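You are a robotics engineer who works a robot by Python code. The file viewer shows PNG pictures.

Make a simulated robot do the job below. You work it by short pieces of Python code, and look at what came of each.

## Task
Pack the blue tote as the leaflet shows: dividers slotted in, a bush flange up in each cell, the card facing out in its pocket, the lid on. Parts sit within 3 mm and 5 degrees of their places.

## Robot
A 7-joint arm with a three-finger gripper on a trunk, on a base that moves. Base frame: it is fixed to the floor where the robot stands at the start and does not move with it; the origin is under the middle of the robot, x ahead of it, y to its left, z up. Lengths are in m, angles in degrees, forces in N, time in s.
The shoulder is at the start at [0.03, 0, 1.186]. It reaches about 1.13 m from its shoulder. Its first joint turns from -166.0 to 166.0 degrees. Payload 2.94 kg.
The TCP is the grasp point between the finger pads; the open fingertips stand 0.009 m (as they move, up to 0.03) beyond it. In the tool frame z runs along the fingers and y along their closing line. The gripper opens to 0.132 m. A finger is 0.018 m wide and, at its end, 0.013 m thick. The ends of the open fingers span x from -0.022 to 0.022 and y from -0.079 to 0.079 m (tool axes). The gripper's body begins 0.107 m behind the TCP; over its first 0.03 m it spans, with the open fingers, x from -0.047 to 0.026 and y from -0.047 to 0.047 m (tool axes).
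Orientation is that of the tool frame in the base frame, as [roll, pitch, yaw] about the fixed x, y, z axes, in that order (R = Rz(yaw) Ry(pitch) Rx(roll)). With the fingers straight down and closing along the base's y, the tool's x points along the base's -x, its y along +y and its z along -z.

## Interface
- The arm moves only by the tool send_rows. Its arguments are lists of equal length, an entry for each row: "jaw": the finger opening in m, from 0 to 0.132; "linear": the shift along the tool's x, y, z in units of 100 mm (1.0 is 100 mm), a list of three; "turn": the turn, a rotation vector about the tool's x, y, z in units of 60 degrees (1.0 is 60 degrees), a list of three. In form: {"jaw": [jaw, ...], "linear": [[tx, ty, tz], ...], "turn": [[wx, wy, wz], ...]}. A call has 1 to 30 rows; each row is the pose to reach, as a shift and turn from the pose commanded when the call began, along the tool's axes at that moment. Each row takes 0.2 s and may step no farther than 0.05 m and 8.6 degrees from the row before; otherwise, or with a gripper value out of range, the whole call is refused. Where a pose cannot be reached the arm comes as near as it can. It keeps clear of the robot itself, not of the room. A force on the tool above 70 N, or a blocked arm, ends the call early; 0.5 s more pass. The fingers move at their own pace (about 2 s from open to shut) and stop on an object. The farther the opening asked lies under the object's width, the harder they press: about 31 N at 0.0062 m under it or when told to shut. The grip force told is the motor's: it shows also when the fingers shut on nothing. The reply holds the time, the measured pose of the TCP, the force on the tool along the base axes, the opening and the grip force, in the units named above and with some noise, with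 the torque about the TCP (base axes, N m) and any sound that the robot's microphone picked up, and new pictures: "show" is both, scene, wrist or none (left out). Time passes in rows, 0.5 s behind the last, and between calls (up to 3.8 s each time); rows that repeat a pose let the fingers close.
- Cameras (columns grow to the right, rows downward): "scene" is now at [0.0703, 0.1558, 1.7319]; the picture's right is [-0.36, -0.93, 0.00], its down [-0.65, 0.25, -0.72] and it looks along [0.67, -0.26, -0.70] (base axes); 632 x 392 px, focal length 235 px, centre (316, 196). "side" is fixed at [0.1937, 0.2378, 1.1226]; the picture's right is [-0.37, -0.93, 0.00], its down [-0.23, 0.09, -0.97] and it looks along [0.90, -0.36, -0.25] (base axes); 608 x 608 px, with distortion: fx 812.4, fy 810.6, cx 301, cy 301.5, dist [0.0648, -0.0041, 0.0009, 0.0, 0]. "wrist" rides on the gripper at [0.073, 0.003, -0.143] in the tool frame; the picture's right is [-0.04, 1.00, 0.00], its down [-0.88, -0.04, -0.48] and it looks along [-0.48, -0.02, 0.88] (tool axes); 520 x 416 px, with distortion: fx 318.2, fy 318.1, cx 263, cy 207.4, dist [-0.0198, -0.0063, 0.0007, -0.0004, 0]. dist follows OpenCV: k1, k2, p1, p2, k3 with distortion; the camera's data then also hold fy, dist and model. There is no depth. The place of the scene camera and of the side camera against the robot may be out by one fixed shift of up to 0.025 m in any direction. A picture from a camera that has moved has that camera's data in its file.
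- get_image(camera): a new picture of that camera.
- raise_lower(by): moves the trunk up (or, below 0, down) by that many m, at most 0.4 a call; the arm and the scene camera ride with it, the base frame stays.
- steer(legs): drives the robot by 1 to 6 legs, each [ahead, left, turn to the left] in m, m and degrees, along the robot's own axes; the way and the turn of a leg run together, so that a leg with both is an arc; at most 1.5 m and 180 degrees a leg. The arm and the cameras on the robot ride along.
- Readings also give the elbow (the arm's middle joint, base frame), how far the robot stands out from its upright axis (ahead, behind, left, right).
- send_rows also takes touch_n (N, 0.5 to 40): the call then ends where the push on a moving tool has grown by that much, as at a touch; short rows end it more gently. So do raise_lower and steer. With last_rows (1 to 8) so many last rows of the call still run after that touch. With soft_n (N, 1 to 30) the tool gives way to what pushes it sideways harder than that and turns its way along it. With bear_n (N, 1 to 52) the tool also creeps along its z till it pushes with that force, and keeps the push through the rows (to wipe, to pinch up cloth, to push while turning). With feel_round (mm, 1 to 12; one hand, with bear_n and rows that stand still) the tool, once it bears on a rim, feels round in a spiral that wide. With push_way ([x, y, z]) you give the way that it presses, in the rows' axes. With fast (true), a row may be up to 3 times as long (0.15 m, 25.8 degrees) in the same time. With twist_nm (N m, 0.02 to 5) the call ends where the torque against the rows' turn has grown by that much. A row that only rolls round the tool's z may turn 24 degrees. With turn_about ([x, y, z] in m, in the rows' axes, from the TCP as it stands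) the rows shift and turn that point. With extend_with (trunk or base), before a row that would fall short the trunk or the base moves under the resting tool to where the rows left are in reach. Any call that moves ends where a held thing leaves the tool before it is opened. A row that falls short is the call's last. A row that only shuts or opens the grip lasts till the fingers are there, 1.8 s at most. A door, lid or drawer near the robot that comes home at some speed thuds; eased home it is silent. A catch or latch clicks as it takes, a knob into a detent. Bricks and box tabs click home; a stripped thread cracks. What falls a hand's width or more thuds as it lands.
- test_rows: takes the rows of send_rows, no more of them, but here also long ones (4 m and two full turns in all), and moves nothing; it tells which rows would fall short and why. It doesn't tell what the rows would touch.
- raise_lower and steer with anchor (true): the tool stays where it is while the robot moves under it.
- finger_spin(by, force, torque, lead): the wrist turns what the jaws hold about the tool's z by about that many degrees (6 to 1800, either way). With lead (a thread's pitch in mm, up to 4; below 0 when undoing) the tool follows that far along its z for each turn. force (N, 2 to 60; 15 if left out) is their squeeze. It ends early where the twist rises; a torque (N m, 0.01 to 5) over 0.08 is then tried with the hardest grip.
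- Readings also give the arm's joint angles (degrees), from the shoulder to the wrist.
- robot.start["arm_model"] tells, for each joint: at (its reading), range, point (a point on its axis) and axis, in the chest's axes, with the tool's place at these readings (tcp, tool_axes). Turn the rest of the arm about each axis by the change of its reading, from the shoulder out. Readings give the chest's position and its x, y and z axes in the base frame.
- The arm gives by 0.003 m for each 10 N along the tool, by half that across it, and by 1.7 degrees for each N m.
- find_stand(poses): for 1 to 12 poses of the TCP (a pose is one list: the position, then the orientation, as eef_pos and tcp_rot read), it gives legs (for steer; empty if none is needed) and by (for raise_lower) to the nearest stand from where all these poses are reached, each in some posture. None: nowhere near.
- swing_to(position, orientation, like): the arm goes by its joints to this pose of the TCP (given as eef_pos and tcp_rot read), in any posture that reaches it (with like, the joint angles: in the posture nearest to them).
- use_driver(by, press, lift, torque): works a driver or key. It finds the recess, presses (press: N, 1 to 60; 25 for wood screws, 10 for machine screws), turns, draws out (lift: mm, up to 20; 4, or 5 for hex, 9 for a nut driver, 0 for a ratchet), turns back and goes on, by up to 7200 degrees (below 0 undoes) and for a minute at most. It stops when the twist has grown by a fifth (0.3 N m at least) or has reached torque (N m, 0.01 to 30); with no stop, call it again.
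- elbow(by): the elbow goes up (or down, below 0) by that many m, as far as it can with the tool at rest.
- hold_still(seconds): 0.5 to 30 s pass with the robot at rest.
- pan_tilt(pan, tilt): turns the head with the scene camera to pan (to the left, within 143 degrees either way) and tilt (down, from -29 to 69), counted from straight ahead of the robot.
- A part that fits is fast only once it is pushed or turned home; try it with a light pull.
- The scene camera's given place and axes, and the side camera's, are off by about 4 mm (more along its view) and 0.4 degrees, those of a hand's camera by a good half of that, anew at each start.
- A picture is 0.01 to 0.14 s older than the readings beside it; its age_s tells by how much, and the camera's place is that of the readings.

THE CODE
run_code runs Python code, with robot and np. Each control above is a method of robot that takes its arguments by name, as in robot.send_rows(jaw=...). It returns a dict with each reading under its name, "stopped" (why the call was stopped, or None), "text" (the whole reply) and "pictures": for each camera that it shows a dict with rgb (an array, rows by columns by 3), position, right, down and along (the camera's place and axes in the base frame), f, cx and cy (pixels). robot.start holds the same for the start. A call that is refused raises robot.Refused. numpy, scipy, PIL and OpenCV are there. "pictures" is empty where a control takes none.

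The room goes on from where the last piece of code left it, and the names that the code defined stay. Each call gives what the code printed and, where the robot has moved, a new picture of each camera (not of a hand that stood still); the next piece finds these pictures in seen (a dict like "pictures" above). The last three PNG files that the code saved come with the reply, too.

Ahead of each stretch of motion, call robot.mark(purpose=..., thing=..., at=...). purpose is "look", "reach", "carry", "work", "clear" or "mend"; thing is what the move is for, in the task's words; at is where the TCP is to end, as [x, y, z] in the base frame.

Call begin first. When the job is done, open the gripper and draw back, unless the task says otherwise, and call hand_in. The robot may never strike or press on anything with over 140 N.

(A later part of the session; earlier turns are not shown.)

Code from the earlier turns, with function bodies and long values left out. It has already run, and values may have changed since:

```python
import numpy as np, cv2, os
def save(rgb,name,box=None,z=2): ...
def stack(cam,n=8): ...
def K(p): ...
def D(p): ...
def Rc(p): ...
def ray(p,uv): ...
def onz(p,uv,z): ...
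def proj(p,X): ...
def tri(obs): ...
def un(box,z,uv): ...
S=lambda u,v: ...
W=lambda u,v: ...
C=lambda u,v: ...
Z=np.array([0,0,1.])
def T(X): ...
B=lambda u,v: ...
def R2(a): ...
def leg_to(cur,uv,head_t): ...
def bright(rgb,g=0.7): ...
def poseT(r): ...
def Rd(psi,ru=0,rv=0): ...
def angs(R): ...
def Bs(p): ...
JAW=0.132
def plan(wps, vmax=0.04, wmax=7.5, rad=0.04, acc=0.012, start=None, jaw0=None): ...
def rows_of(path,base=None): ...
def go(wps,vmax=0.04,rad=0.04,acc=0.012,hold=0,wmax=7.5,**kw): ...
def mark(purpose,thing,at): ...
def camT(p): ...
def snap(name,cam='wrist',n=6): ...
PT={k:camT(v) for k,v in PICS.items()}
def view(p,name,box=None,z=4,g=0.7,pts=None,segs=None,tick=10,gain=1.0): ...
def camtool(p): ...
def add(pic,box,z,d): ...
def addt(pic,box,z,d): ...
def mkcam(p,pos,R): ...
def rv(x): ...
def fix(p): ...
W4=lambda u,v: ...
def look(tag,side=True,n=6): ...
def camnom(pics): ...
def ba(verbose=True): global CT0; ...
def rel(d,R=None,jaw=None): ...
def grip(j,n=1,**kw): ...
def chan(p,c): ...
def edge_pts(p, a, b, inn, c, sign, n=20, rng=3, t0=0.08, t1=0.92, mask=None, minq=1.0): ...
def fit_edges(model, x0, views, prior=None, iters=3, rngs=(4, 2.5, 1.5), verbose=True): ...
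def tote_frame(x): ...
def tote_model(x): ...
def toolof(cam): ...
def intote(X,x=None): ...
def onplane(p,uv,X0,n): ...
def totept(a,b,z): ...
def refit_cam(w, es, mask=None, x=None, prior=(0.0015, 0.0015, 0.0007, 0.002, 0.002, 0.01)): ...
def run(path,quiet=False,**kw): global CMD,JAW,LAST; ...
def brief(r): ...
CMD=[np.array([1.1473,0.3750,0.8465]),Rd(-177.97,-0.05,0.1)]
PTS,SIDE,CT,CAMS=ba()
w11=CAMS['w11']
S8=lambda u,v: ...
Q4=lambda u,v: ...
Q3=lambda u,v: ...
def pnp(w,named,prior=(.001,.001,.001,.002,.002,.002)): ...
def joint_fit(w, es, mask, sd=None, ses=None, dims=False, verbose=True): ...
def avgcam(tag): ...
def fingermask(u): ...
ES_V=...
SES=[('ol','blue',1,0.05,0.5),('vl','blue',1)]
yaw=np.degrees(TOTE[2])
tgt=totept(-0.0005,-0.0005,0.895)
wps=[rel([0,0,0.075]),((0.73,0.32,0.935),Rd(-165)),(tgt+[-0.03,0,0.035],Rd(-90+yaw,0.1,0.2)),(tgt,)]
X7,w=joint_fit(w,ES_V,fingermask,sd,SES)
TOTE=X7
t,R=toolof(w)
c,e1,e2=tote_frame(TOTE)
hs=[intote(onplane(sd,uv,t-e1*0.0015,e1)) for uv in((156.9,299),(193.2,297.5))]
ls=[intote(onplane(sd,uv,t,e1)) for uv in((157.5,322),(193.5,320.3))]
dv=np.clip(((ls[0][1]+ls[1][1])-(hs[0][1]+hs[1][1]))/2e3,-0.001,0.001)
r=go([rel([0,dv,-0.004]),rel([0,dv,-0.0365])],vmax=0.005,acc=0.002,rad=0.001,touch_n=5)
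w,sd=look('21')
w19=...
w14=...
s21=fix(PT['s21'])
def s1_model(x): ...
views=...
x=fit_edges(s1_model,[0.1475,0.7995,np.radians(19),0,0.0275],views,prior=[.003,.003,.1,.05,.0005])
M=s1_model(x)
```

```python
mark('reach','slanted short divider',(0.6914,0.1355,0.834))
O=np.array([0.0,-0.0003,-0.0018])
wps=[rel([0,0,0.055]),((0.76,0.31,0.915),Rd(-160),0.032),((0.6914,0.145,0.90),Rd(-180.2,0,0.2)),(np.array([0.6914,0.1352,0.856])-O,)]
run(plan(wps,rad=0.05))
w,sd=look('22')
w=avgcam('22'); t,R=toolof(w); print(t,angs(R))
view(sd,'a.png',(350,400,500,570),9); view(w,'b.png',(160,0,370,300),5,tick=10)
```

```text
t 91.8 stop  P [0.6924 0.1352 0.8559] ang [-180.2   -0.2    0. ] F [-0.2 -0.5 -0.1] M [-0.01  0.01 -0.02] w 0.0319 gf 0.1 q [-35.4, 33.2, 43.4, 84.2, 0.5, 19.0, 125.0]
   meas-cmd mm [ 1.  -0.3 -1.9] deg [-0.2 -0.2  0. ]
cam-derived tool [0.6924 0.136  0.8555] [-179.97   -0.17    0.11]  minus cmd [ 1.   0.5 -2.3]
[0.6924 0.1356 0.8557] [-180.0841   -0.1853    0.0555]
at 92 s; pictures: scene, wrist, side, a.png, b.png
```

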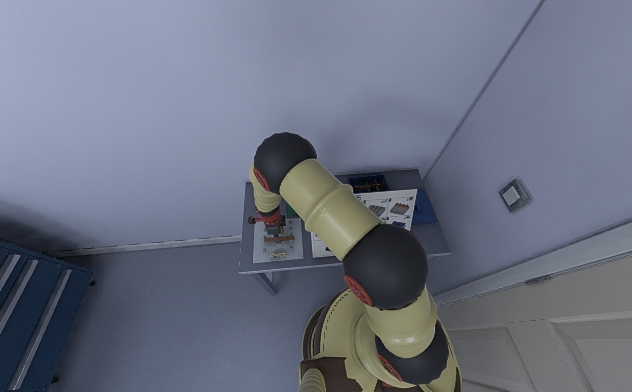

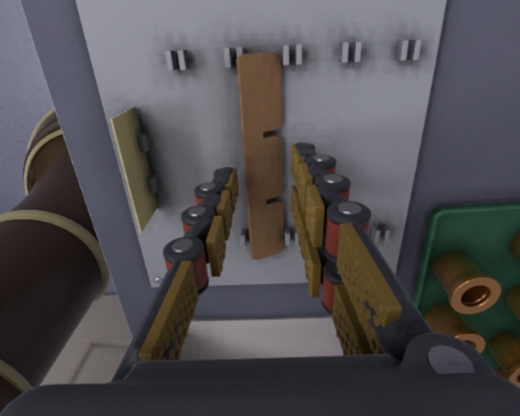

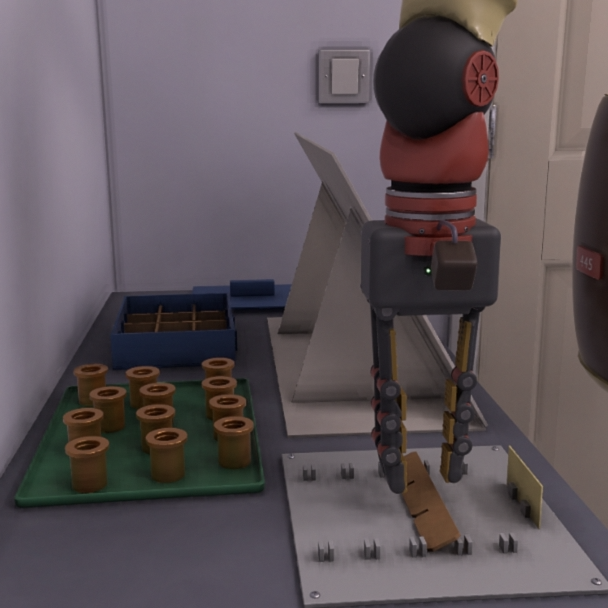

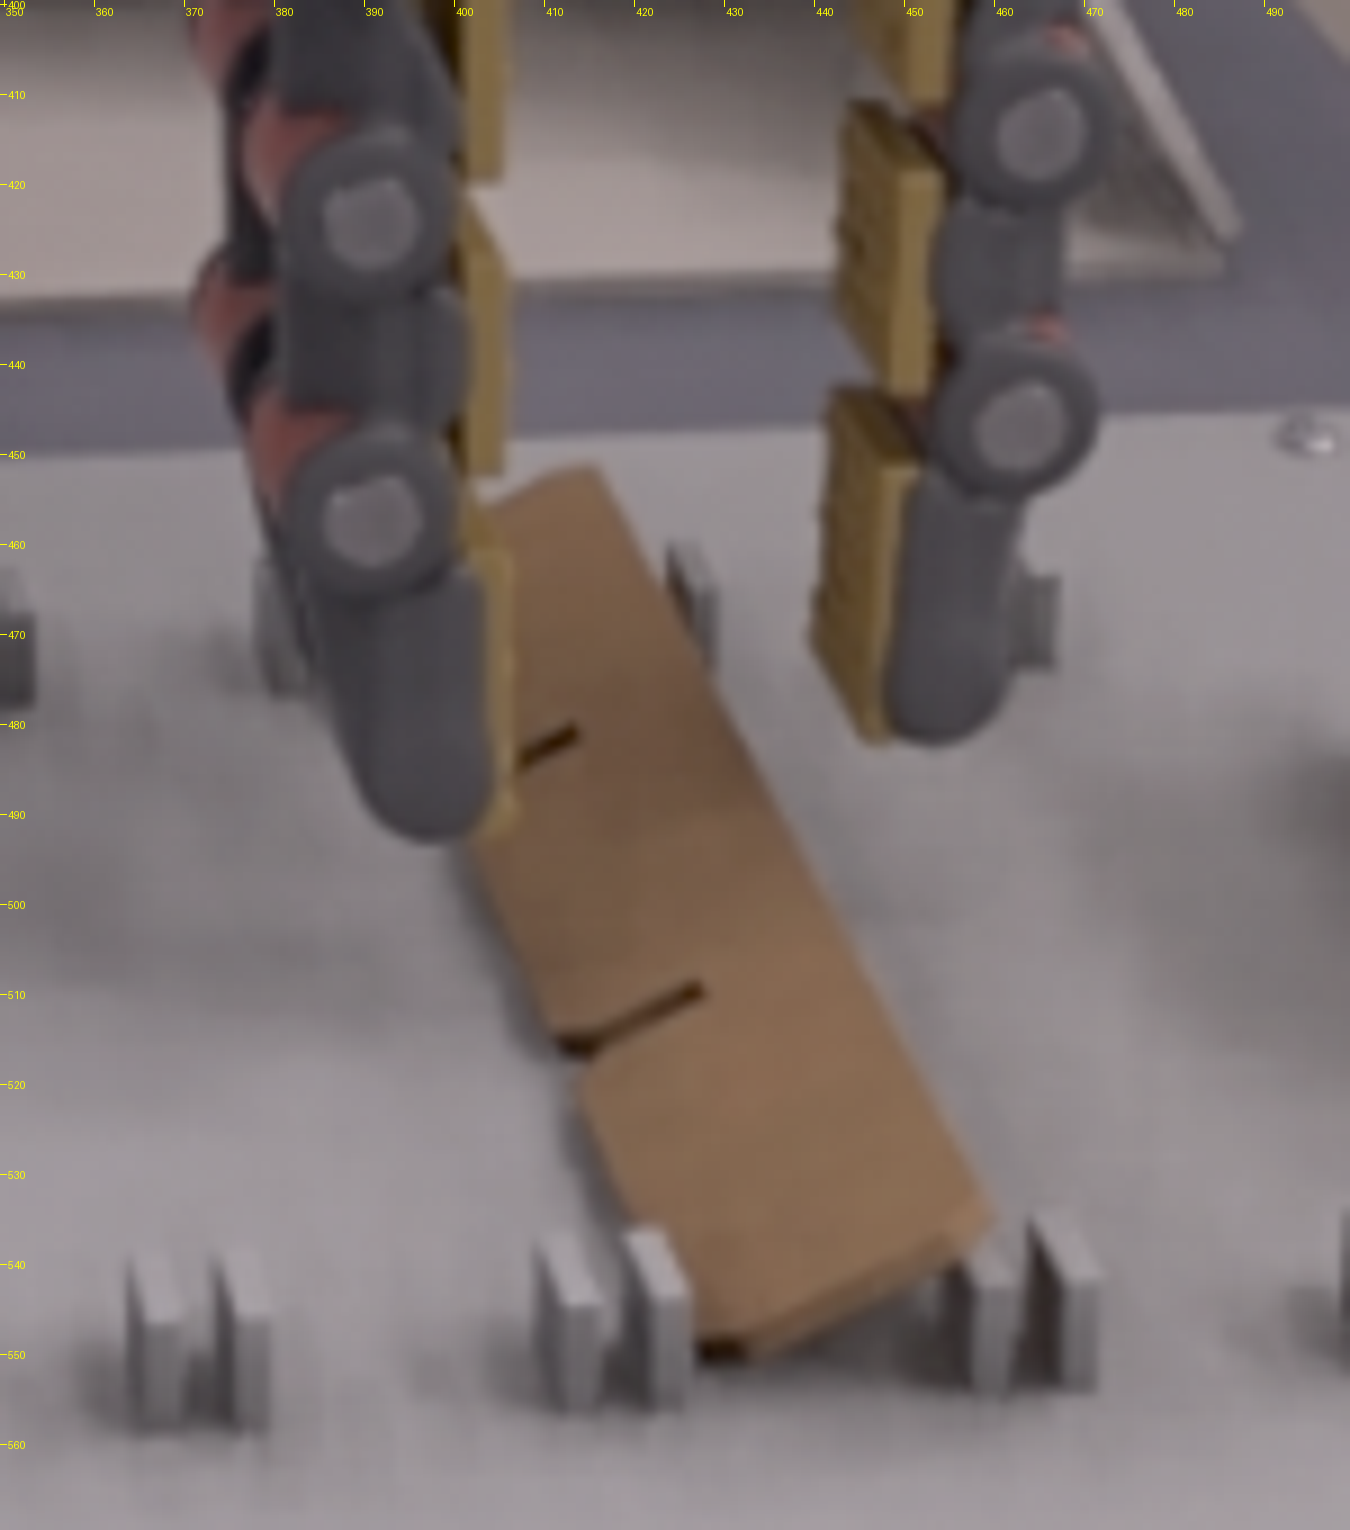

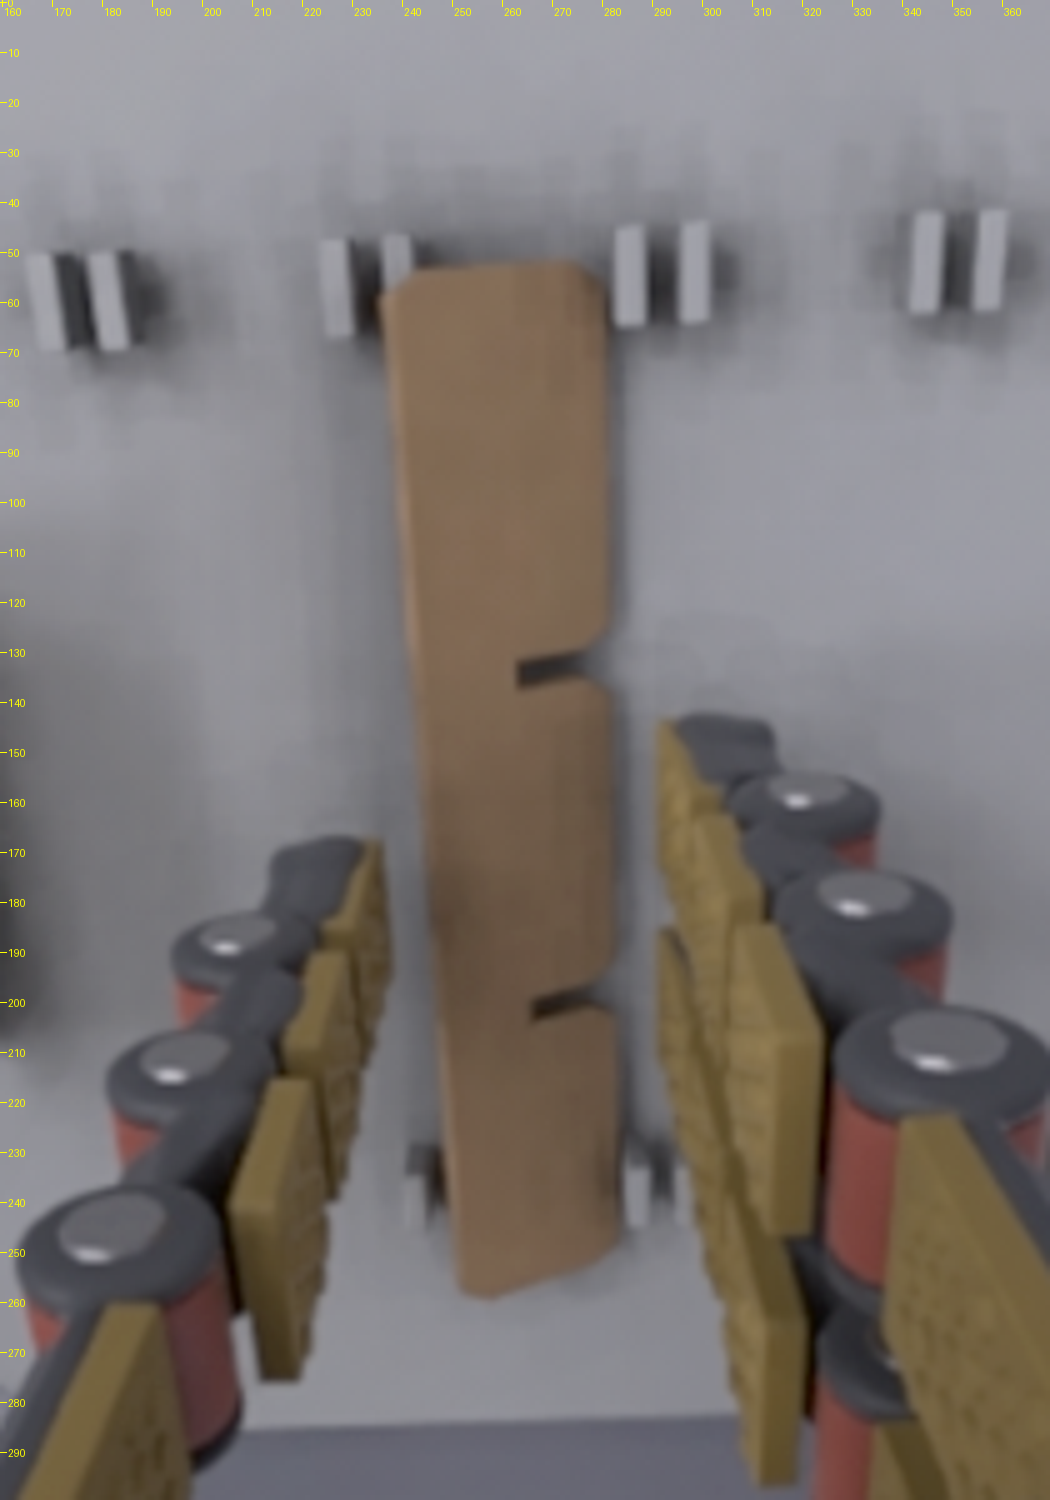

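```python
w=avgcam('22'); sd=fix(PT['s22']); t,R=toolof(w)
print('Mtip',tri([(w,un((160,0),5,(381,841))),(sd,un((350,400),9,(862,740)))]))
print('Mtip far',tri([(w,un((160,0),5,(393,975))),(sd,un((350,400),9,(808,645)))]))
print('Ptip',tri([(w,un((160,0),5,(659,720))),(sd,un((350,400),9,(514,830)))]))
print('slot',tri([(w,un((160,0),5,(517,675))),(sd,un((350,400),9,(704,988)))]))
for uv in((236.3,62),(240.8,125),(245,175),(249.5,235)): print('tl',onz(w,uv,0.809))
for uv in((282.5,55),(284.5,238)): print('post',onz(w,uv,0.8062))
for uv in((281,65),(281.8,115),(282.3,160),(283,220)): print('bu',onz(w,uv,0.799))
```

```text
Mtip (array([0.6856, 0.1179, 0.8186]), [array([-1.2, -0.3]), array([-1. , -0.1])])
Mtip far (array([0.7037, 0.1179, 0.8186]), [array([-1.2, -0.3]), array([-1. , -0.1])])
Ptip (array([0.6716, 0.1514, 0.8192]), [array([-1.6, -0.5]), array([-1.2, -0.3])])
slot (array([0.6696, 0.1351, 0.8048]), [array([-1.1, -0.3]), array([-1. , -0.2])])
tl [0.6276 0.123  0.809 ]
tl [0.6623 0.1228 0.809 ]
tl [0.6946 0.1231 0.809 ]
tl [0.7408 0.1231 0.809 ]
post [0.6253 0.1486 0.8062]
post [0.7463 0.1482 0.8062]
bu [0.6309 0.148  0.799 ]
bu [0.6596 0.1479 0.799 ]
bu [0.6891 0.1478 0.799 ]
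bu [0.7353 0.1476 0.799 ]
at 92 s; pictures: none, as the robot has not moved
```

```python
p0=CMD[0].copy()
r=go([rel([0,0.0022,-0.02])],vmax=0.005,acc=0.003,touch_n=3)
assert not r['stopped']
mark('work','slanted short divider',p0+[0,0.026,-0.0035])
arc=[(3.4,-19.8),(4.4,-18.1),(5.7,-15.8),(7.1,-13.7),(8.6,-11.9),(10.2,-10.2),(12,-8.7),(13.8,-7.4),(15.8,-6.3),(17.8,-5.3),(20,-4.6),(22.2,-4.0),(24.2,-3.7),(25.5,-3.55),(26.3,-3.5)]
r=run([(p0+np.array([0,a,b])*1e-3,CMD[1].copy(),JAW) for a,b in arc],touch_n=8)
w,sd=look('23')
view(sd,'a.png',(330,400,480,570),9); view(w,'b.png',(160,0,370,300),5,tick=10)
```

```text
t 93.3 stop  P [0.6919 0.1381 0.8366] ang [-180.    -0.2   -0. ] F [ 0.  -0.4 -0.1] M [-0.01  0.02  0.04] w 0.0319 gf 0.1 q [-35.2, 35.7, 43.7, 82.4, 0.5, 18.0, 124.9]
   meas-cmd mm [ 0.5  0.4 -1.2] deg [-0.2 -0.2  0.2]
t 96.7 stop  P [0.6916 0.1628 0.8522] ang [-180.    -0.2   -0. ] F [-0.2 -0.8  0.1] M [-0.01  0.01 -0.01] w 0.0319 gf 0.0 q [-33.7, 35.7, 42.0, 81.1, 0.4, 21.0, 123.4]
   meas-cmd mm [ 0.2  1.  -2.1] deg [-0.2 -0.2  0.2]
cam-derived tool [0.6927 0.1618 0.8534] [-180.04   -0.2     0.02]  minus cmd [ 1.3  0.  -0.9]
at 97 s; pictures: scene, wrist, side, a.png, b.png
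```

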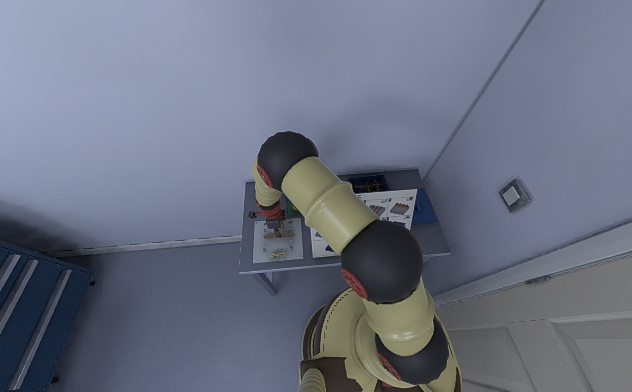

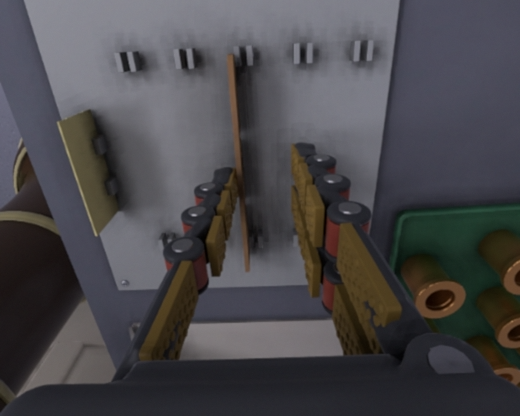

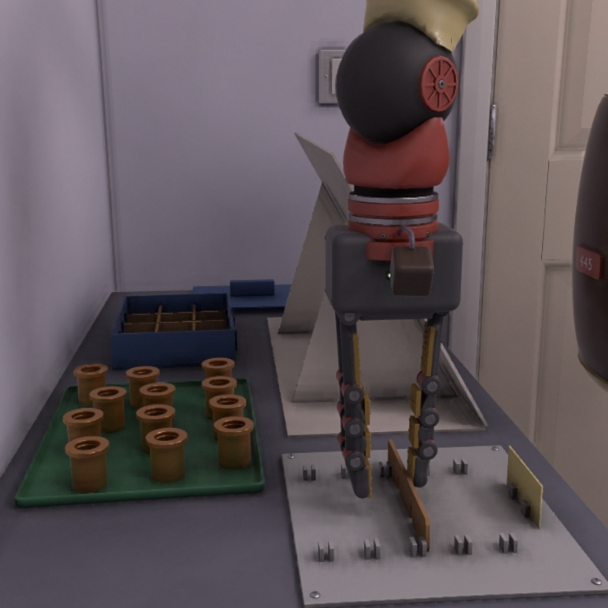

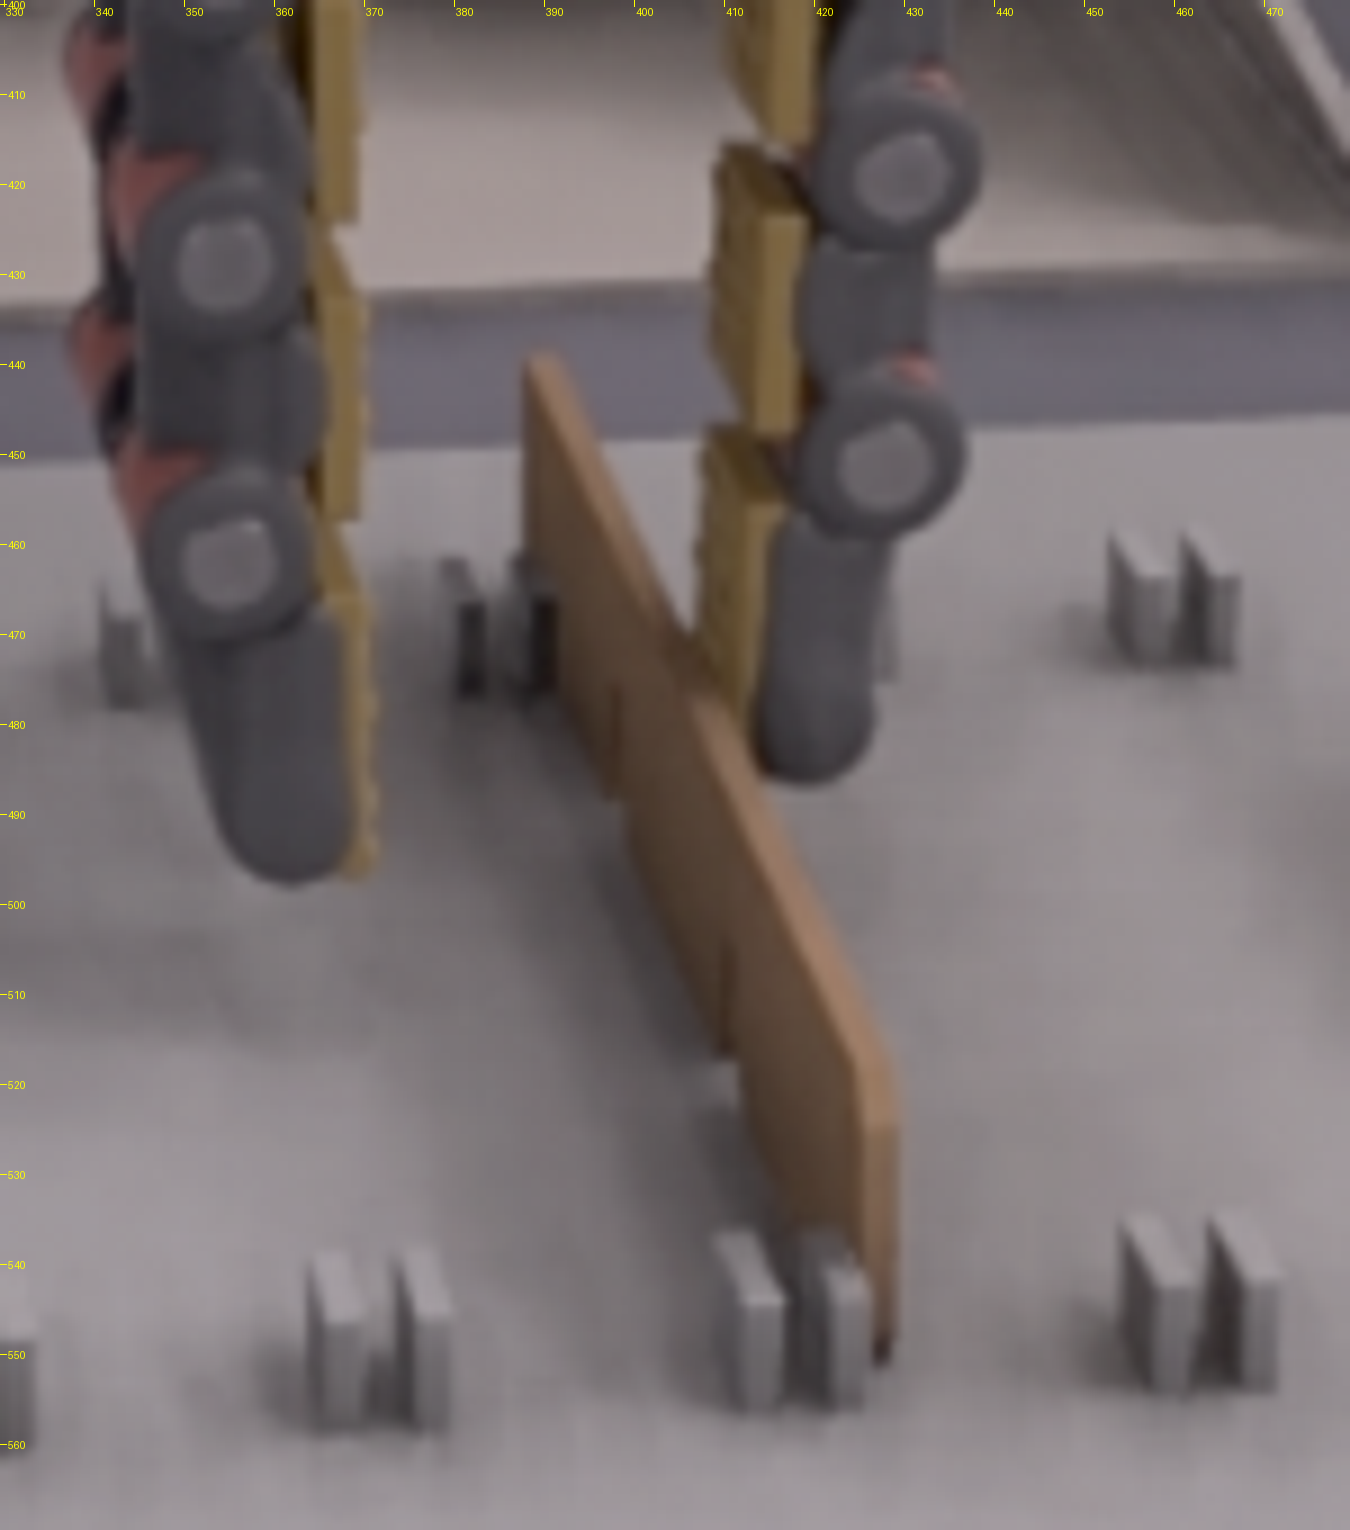

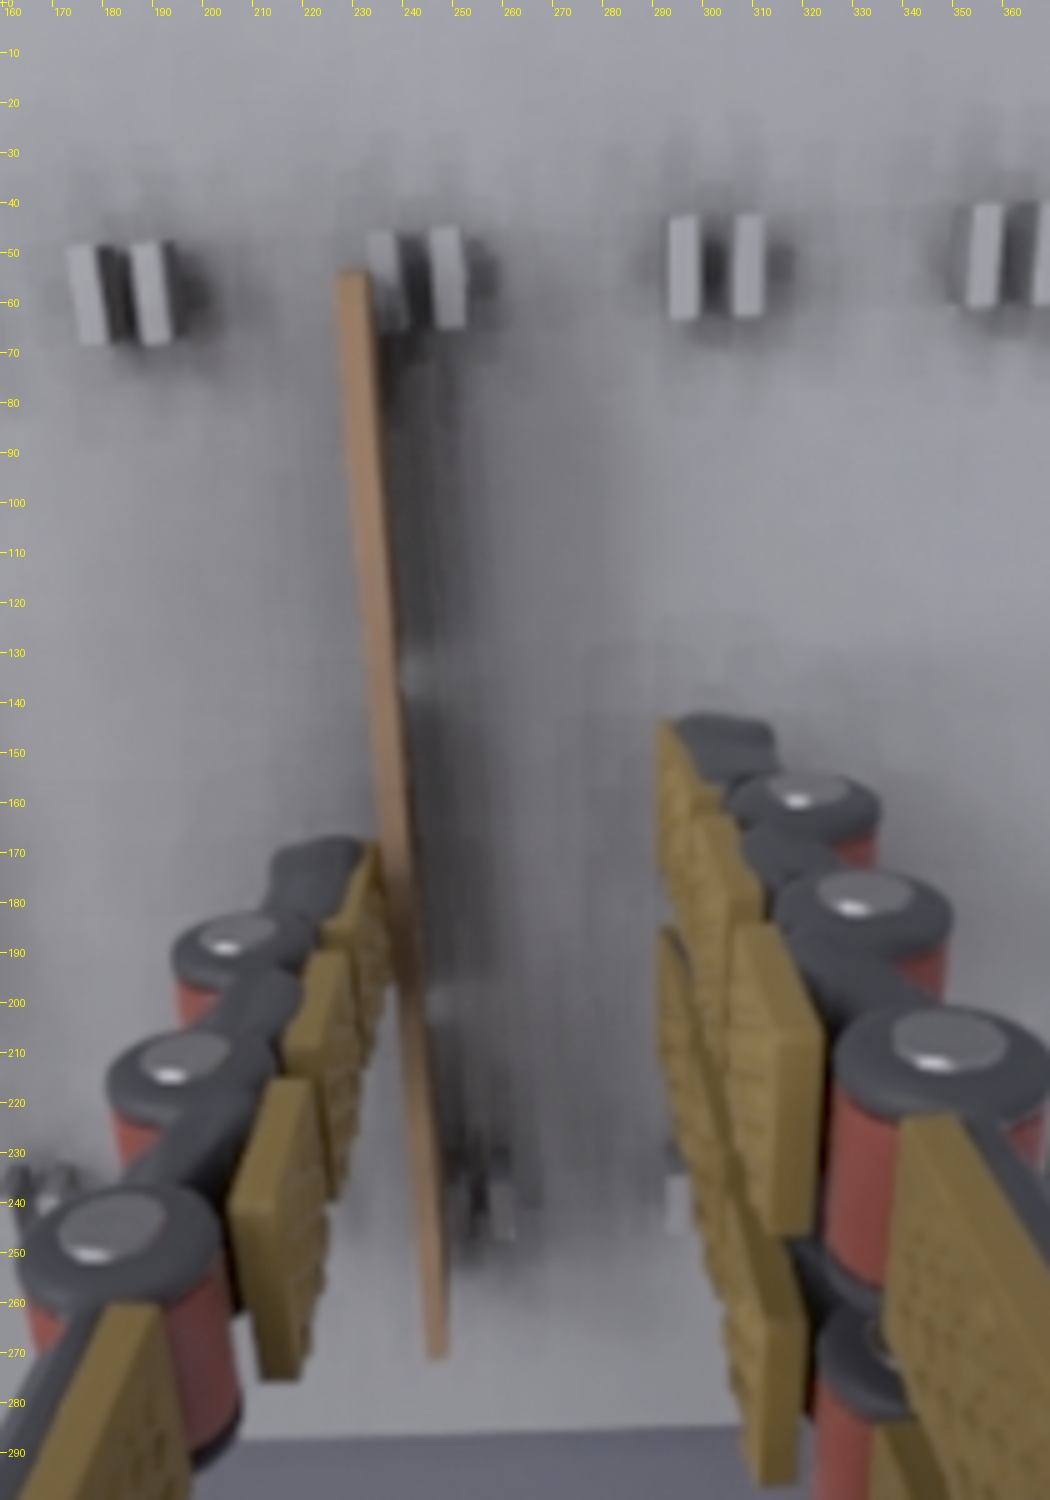

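```python
w=avgcam('23'); t,R=toolof(w)
for uv,dz in(((229.8,54),-0.002),((237.3,150),0),((247,271),0)):
    X=onz(w,uv,0.8238+dz); print(X,(R.T@(X-t)*1e3).round(1))
mark('reach','third short divider',CMD[0]+[0,-0.015,-0.0035])
go([rel([0,-0.0151,-0.0035])],vmax=0.006,acc=0.003,quiet=True)
r=grip(0.0,2); assert 0.0015<r['grip_width']<0.005
yaw=np.degrees(TOTE[2])
mark('carry','third short divider',totept(-0.046,0,0.858))
tgt=totept(-0.0465,-0.0003,0.895)
wps=[rel([0,-0.0005,0.075]),((0.73,0.32,0.935),Rd(-165)),(tgt+[-0.03,0,0.035],Rd(-90+yaw,0.1,0.2)),(tgt,)]
run(plan(wps,rad=0.04))
look('24'); w=avgcam('24'); sd=fix(PT['s24'])
X7,w=joint_fit(w,ES_V,fingermask,sd,SES); TOTE=X7; t,R=toolof(w); print(t,intote(t),angs(R))
view(w,'a.png',(10,20,370,300),4.3,g=0.5,segs=[v[:2] for v in tote_model(TOTE).values()]); view(sd,'b.png',(95,250,250,380),8,g=0.5)
```

```text
[0.6227 0.148  0.8218] [ 69.4 -14.2  31. ]
[0.6719 0.148  0.8238] [ 20.3 -14.2  29. ]
[0.7587 0.1478 0.8238] [-66.6 -14.4  29. ]
t 99.4 stop  P [0.6908 0.1466 0.8496] ang [-180.    -0.2   -0. ] F [0.  0.  1.4] M [ 0.01 -0.06  0.  ] w 0.0027 gf 27.9 q [-34.7, 34.8, 42.9, 82.5, 0.4, 19.6, 124.5]
    ['mean force: [0.09, -0.08, 0.09]']
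   meas-cmd mm [-0.6 -0.1 -1.2] deg [-0.2 -0.2  0.2]
t 104.5 stop  P [1.1028 0.3501 0.8944] ang [-88.     0.21  -0.19] F [0.9 0.4 0. ] M [ 0.02 -0.03  0.01] w 0.0027 gf 28.0 q [9.2, 42.4, 33.5, 69.7, -0.1, 33.9, -11.1]
   meas-cmd mm [ 0.5  0.9 -0.6] deg [ 0.11 -0.39  0.04]
cam-derived tool [1.1033 0.3507 0.8959] [-87.88   0.15  -0.22]  minus cmd [0.9 1.5 0.9]
[(0, 'on', 16, -0.11, 0.11), (0, 'of', 20, 0.0, 0.07), (0, 'or', 20, -0.05, 0.22), (0, 'or', 20, 0.1, 0.17), (0, 'ol', 9, 0.2, 0.06), (0, 'in', 9, -0.01, 0.14), (0, 'if', 20, -0.1, 0.06), (0, 'il', 9, -0.0, 0.15), (1, 'sol', 14, 0.0, 0.08), (1, 'svl', 20, 0.0, 0.11)]
tote [1.1487 0.3511 0.0359 0.8378 0.1912 0.1449 0.0029] 2.06 cam shift [ 0.  -0.6 -0.3] [-0.12  0.    0.  ]
[1.1031 0.3495 0.8947] [-45.6727   0.0569  56.8582] [-87.939    0.063   -0.2015]
at 105 s; pictures: scene, wrist, side, a.png, b.png
```

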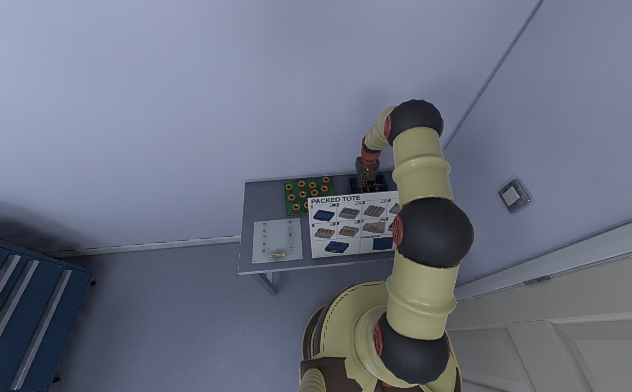

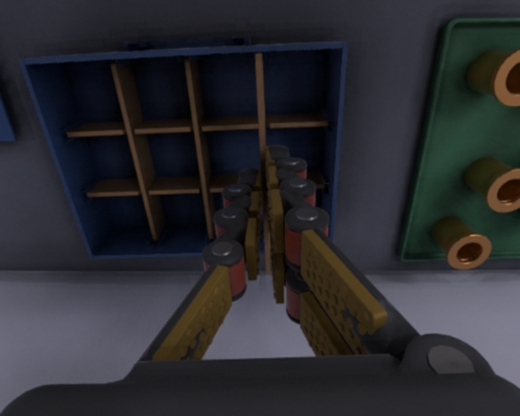

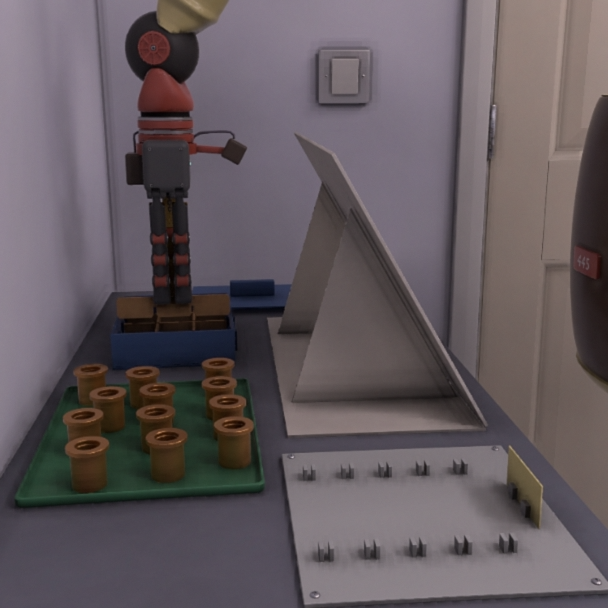

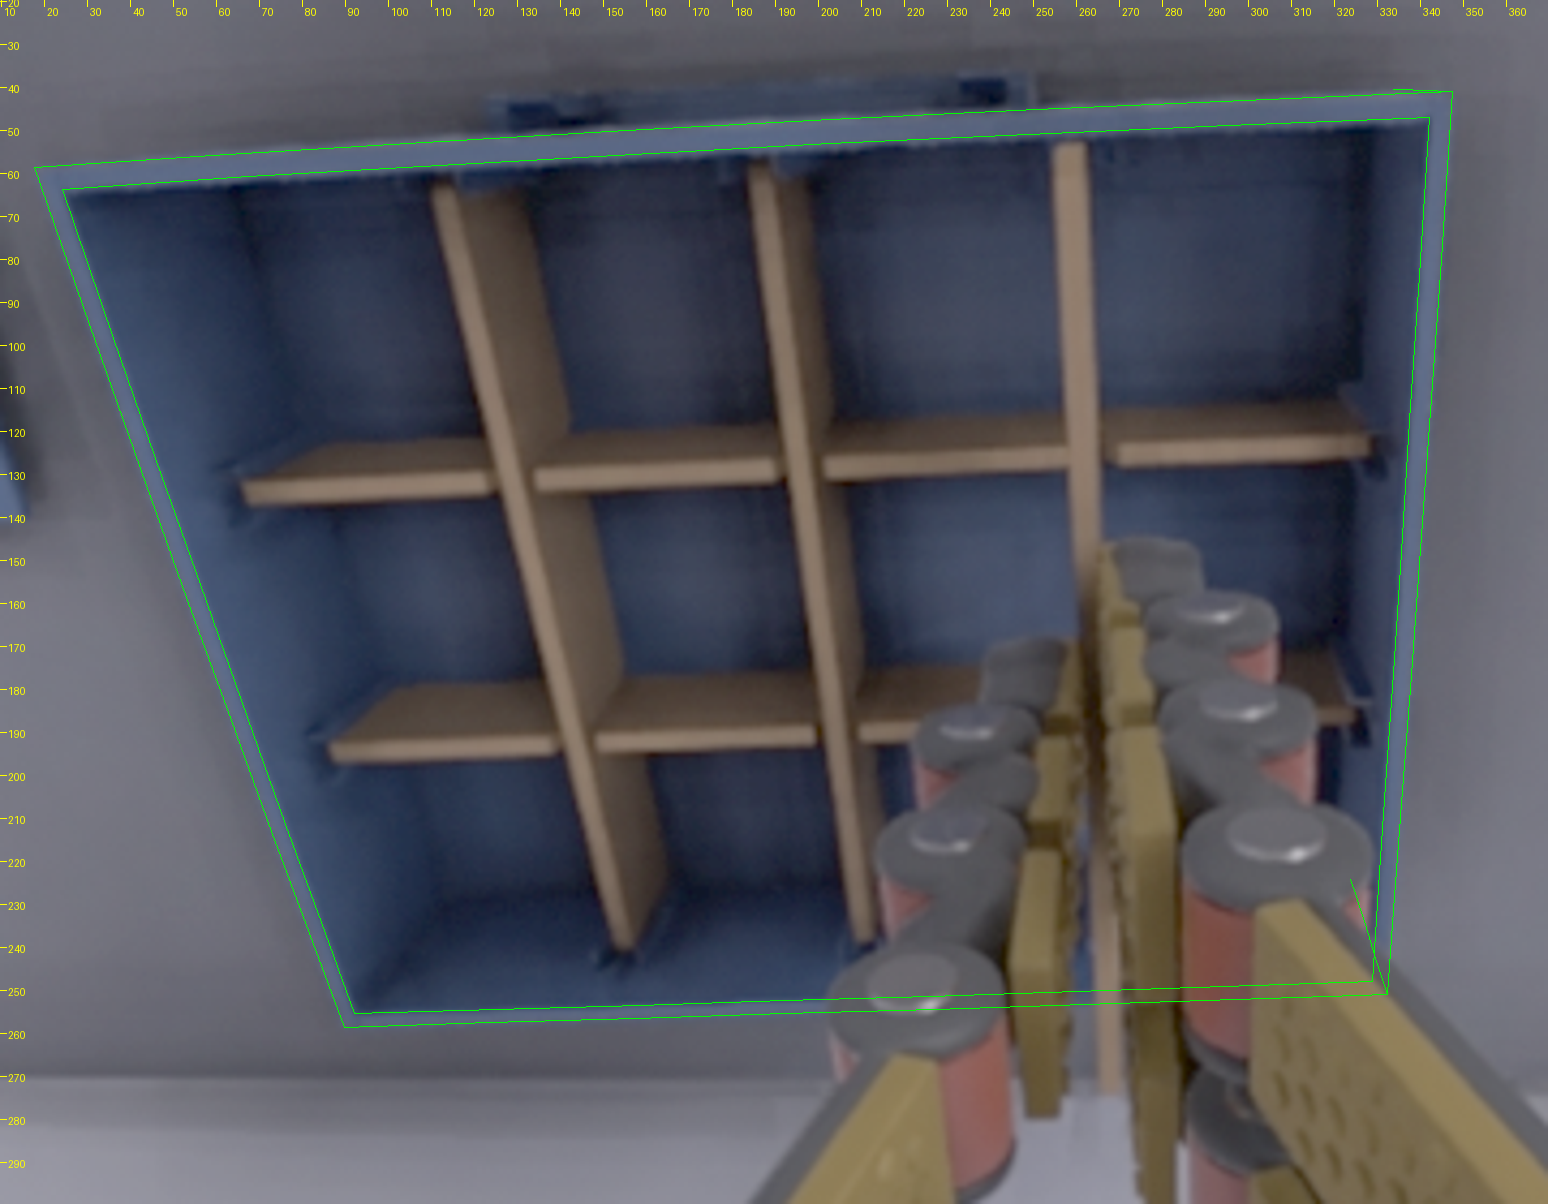

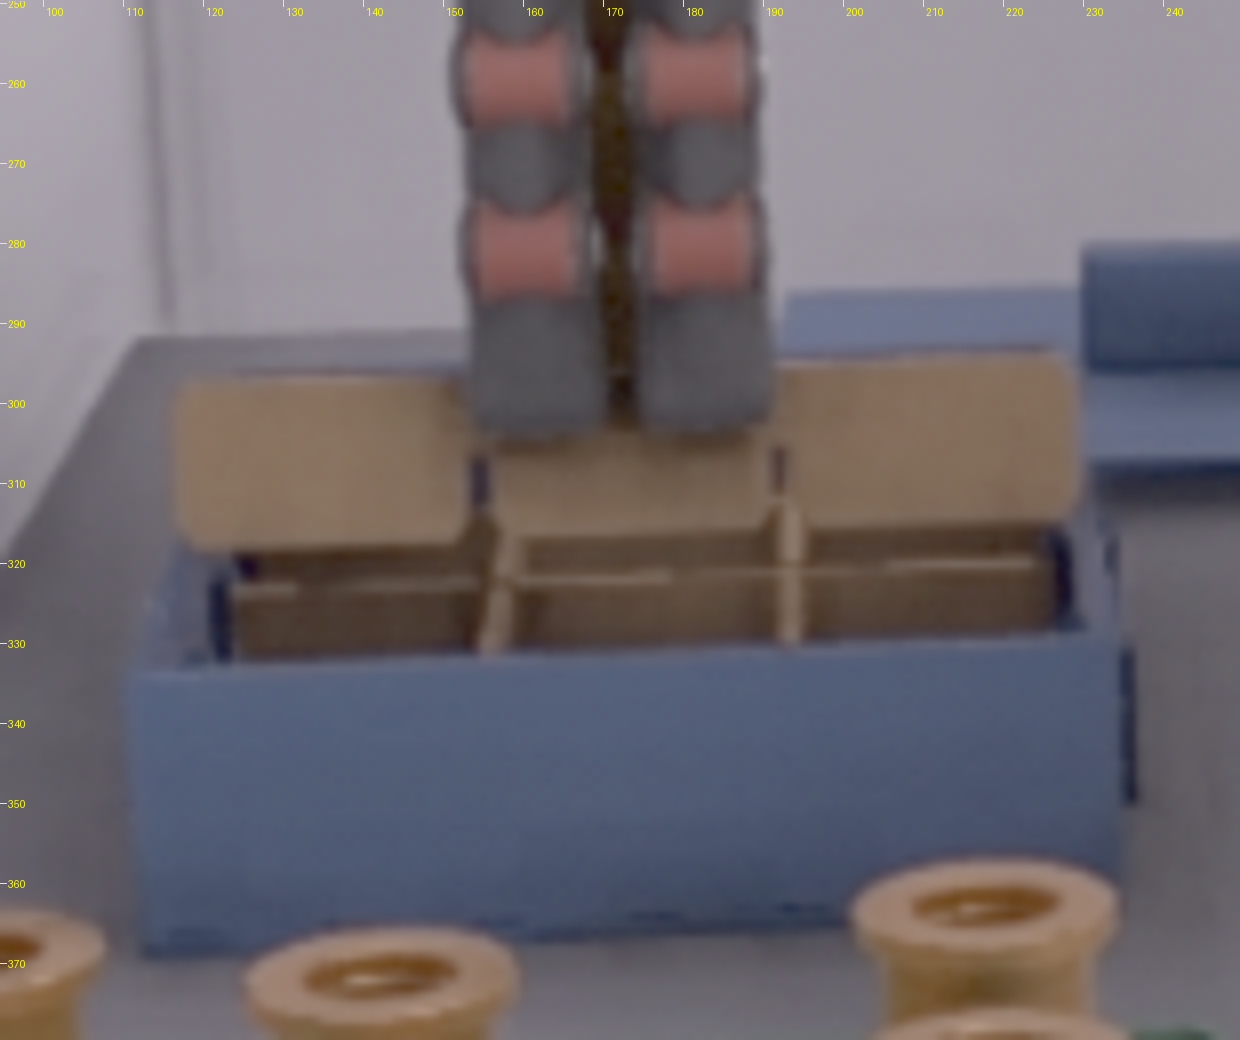

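```python
c,e1,e2=tote_frame(TOTE)
hs=[intote(onplane(sd,uv,t-e1*0.0015,e1)) for uv in((154.5,309),(192.0,307.5))]; print(hs)
ls=[intote(onplane(sd,uv,t,e1)) for uv in((155.8,331),(193.4,329.5))]; print(ls)
dv=np.clip(((ls[0][1]+ls[1][1])-(hs[0][1]+hs[1][1]))/2e3,-0.001,0.001); print(dv)
mark('work','third short divider',totept(-0.046,0,0.858))
r=go([rel([-0.0006,dv,-0.004]),rel([-0.0006,dv,-0.0363])],vmax=0.005,acc=0.002,rad=0.001,touch_n=5)
if not r['stopped']:
    mark('clear','third short divider',CMD[0]+[0,0,0.05]); grip(0.010,1)
w,sd=look('25')
view(w,'a.png',(0,20,520,320),3,g=0.5); view(sd,'b.png',(0,250,290,510),5.4,g=0.6)
```

```text
[array([-47.1727,  22.9168,  15.7701]), array([-47.1727, -22.7032,  15.9596])]
[array([-45.6727,  22.7631, -12.9394]), array([-45.6727, -23.3734, -12.9358])]
-0.00041193664183945166
t 106.6 stop  P [1.1012 0.3492 0.8571] ang [-88.     0.21  -0.19] F [-0.2 -0.4  0.7] M [-0.01  0.01  0.  ] w 0.0027 gf 27.6 q [9.1, 46.2, 33.9, 67.4, -0.1, 31.9, -11.0]
   meas-cmd mm [-0.5  0.4 -1.6] deg [ 0.11 -0.39  0.04]
t 107.4 stop  P [1.1018 0.3492 0.8591] ang [-88.     0.21  -0.19] F [-0.7  0.4  0.5] M [-0.01 -0.   -0.01] w 0.0101 gf 0.0 q [9.1, 46.2, 33.9, 67.4, -0.2, 32.0, -11.0]
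    ['mean force: [-0.16, 0.18, 0.09]']
   meas-cmd mm [0.1 0.4 0.4] deg [ 0.11 -0.39  0.04]
cam-derived tool [1.1017 0.35   0.8584] [-87.76   0.16  -0.1 ]  minus cmd [-0.   1.2 -0.3]
at 107 s; pictures: scene, wrist, side, a.png, b.png
```

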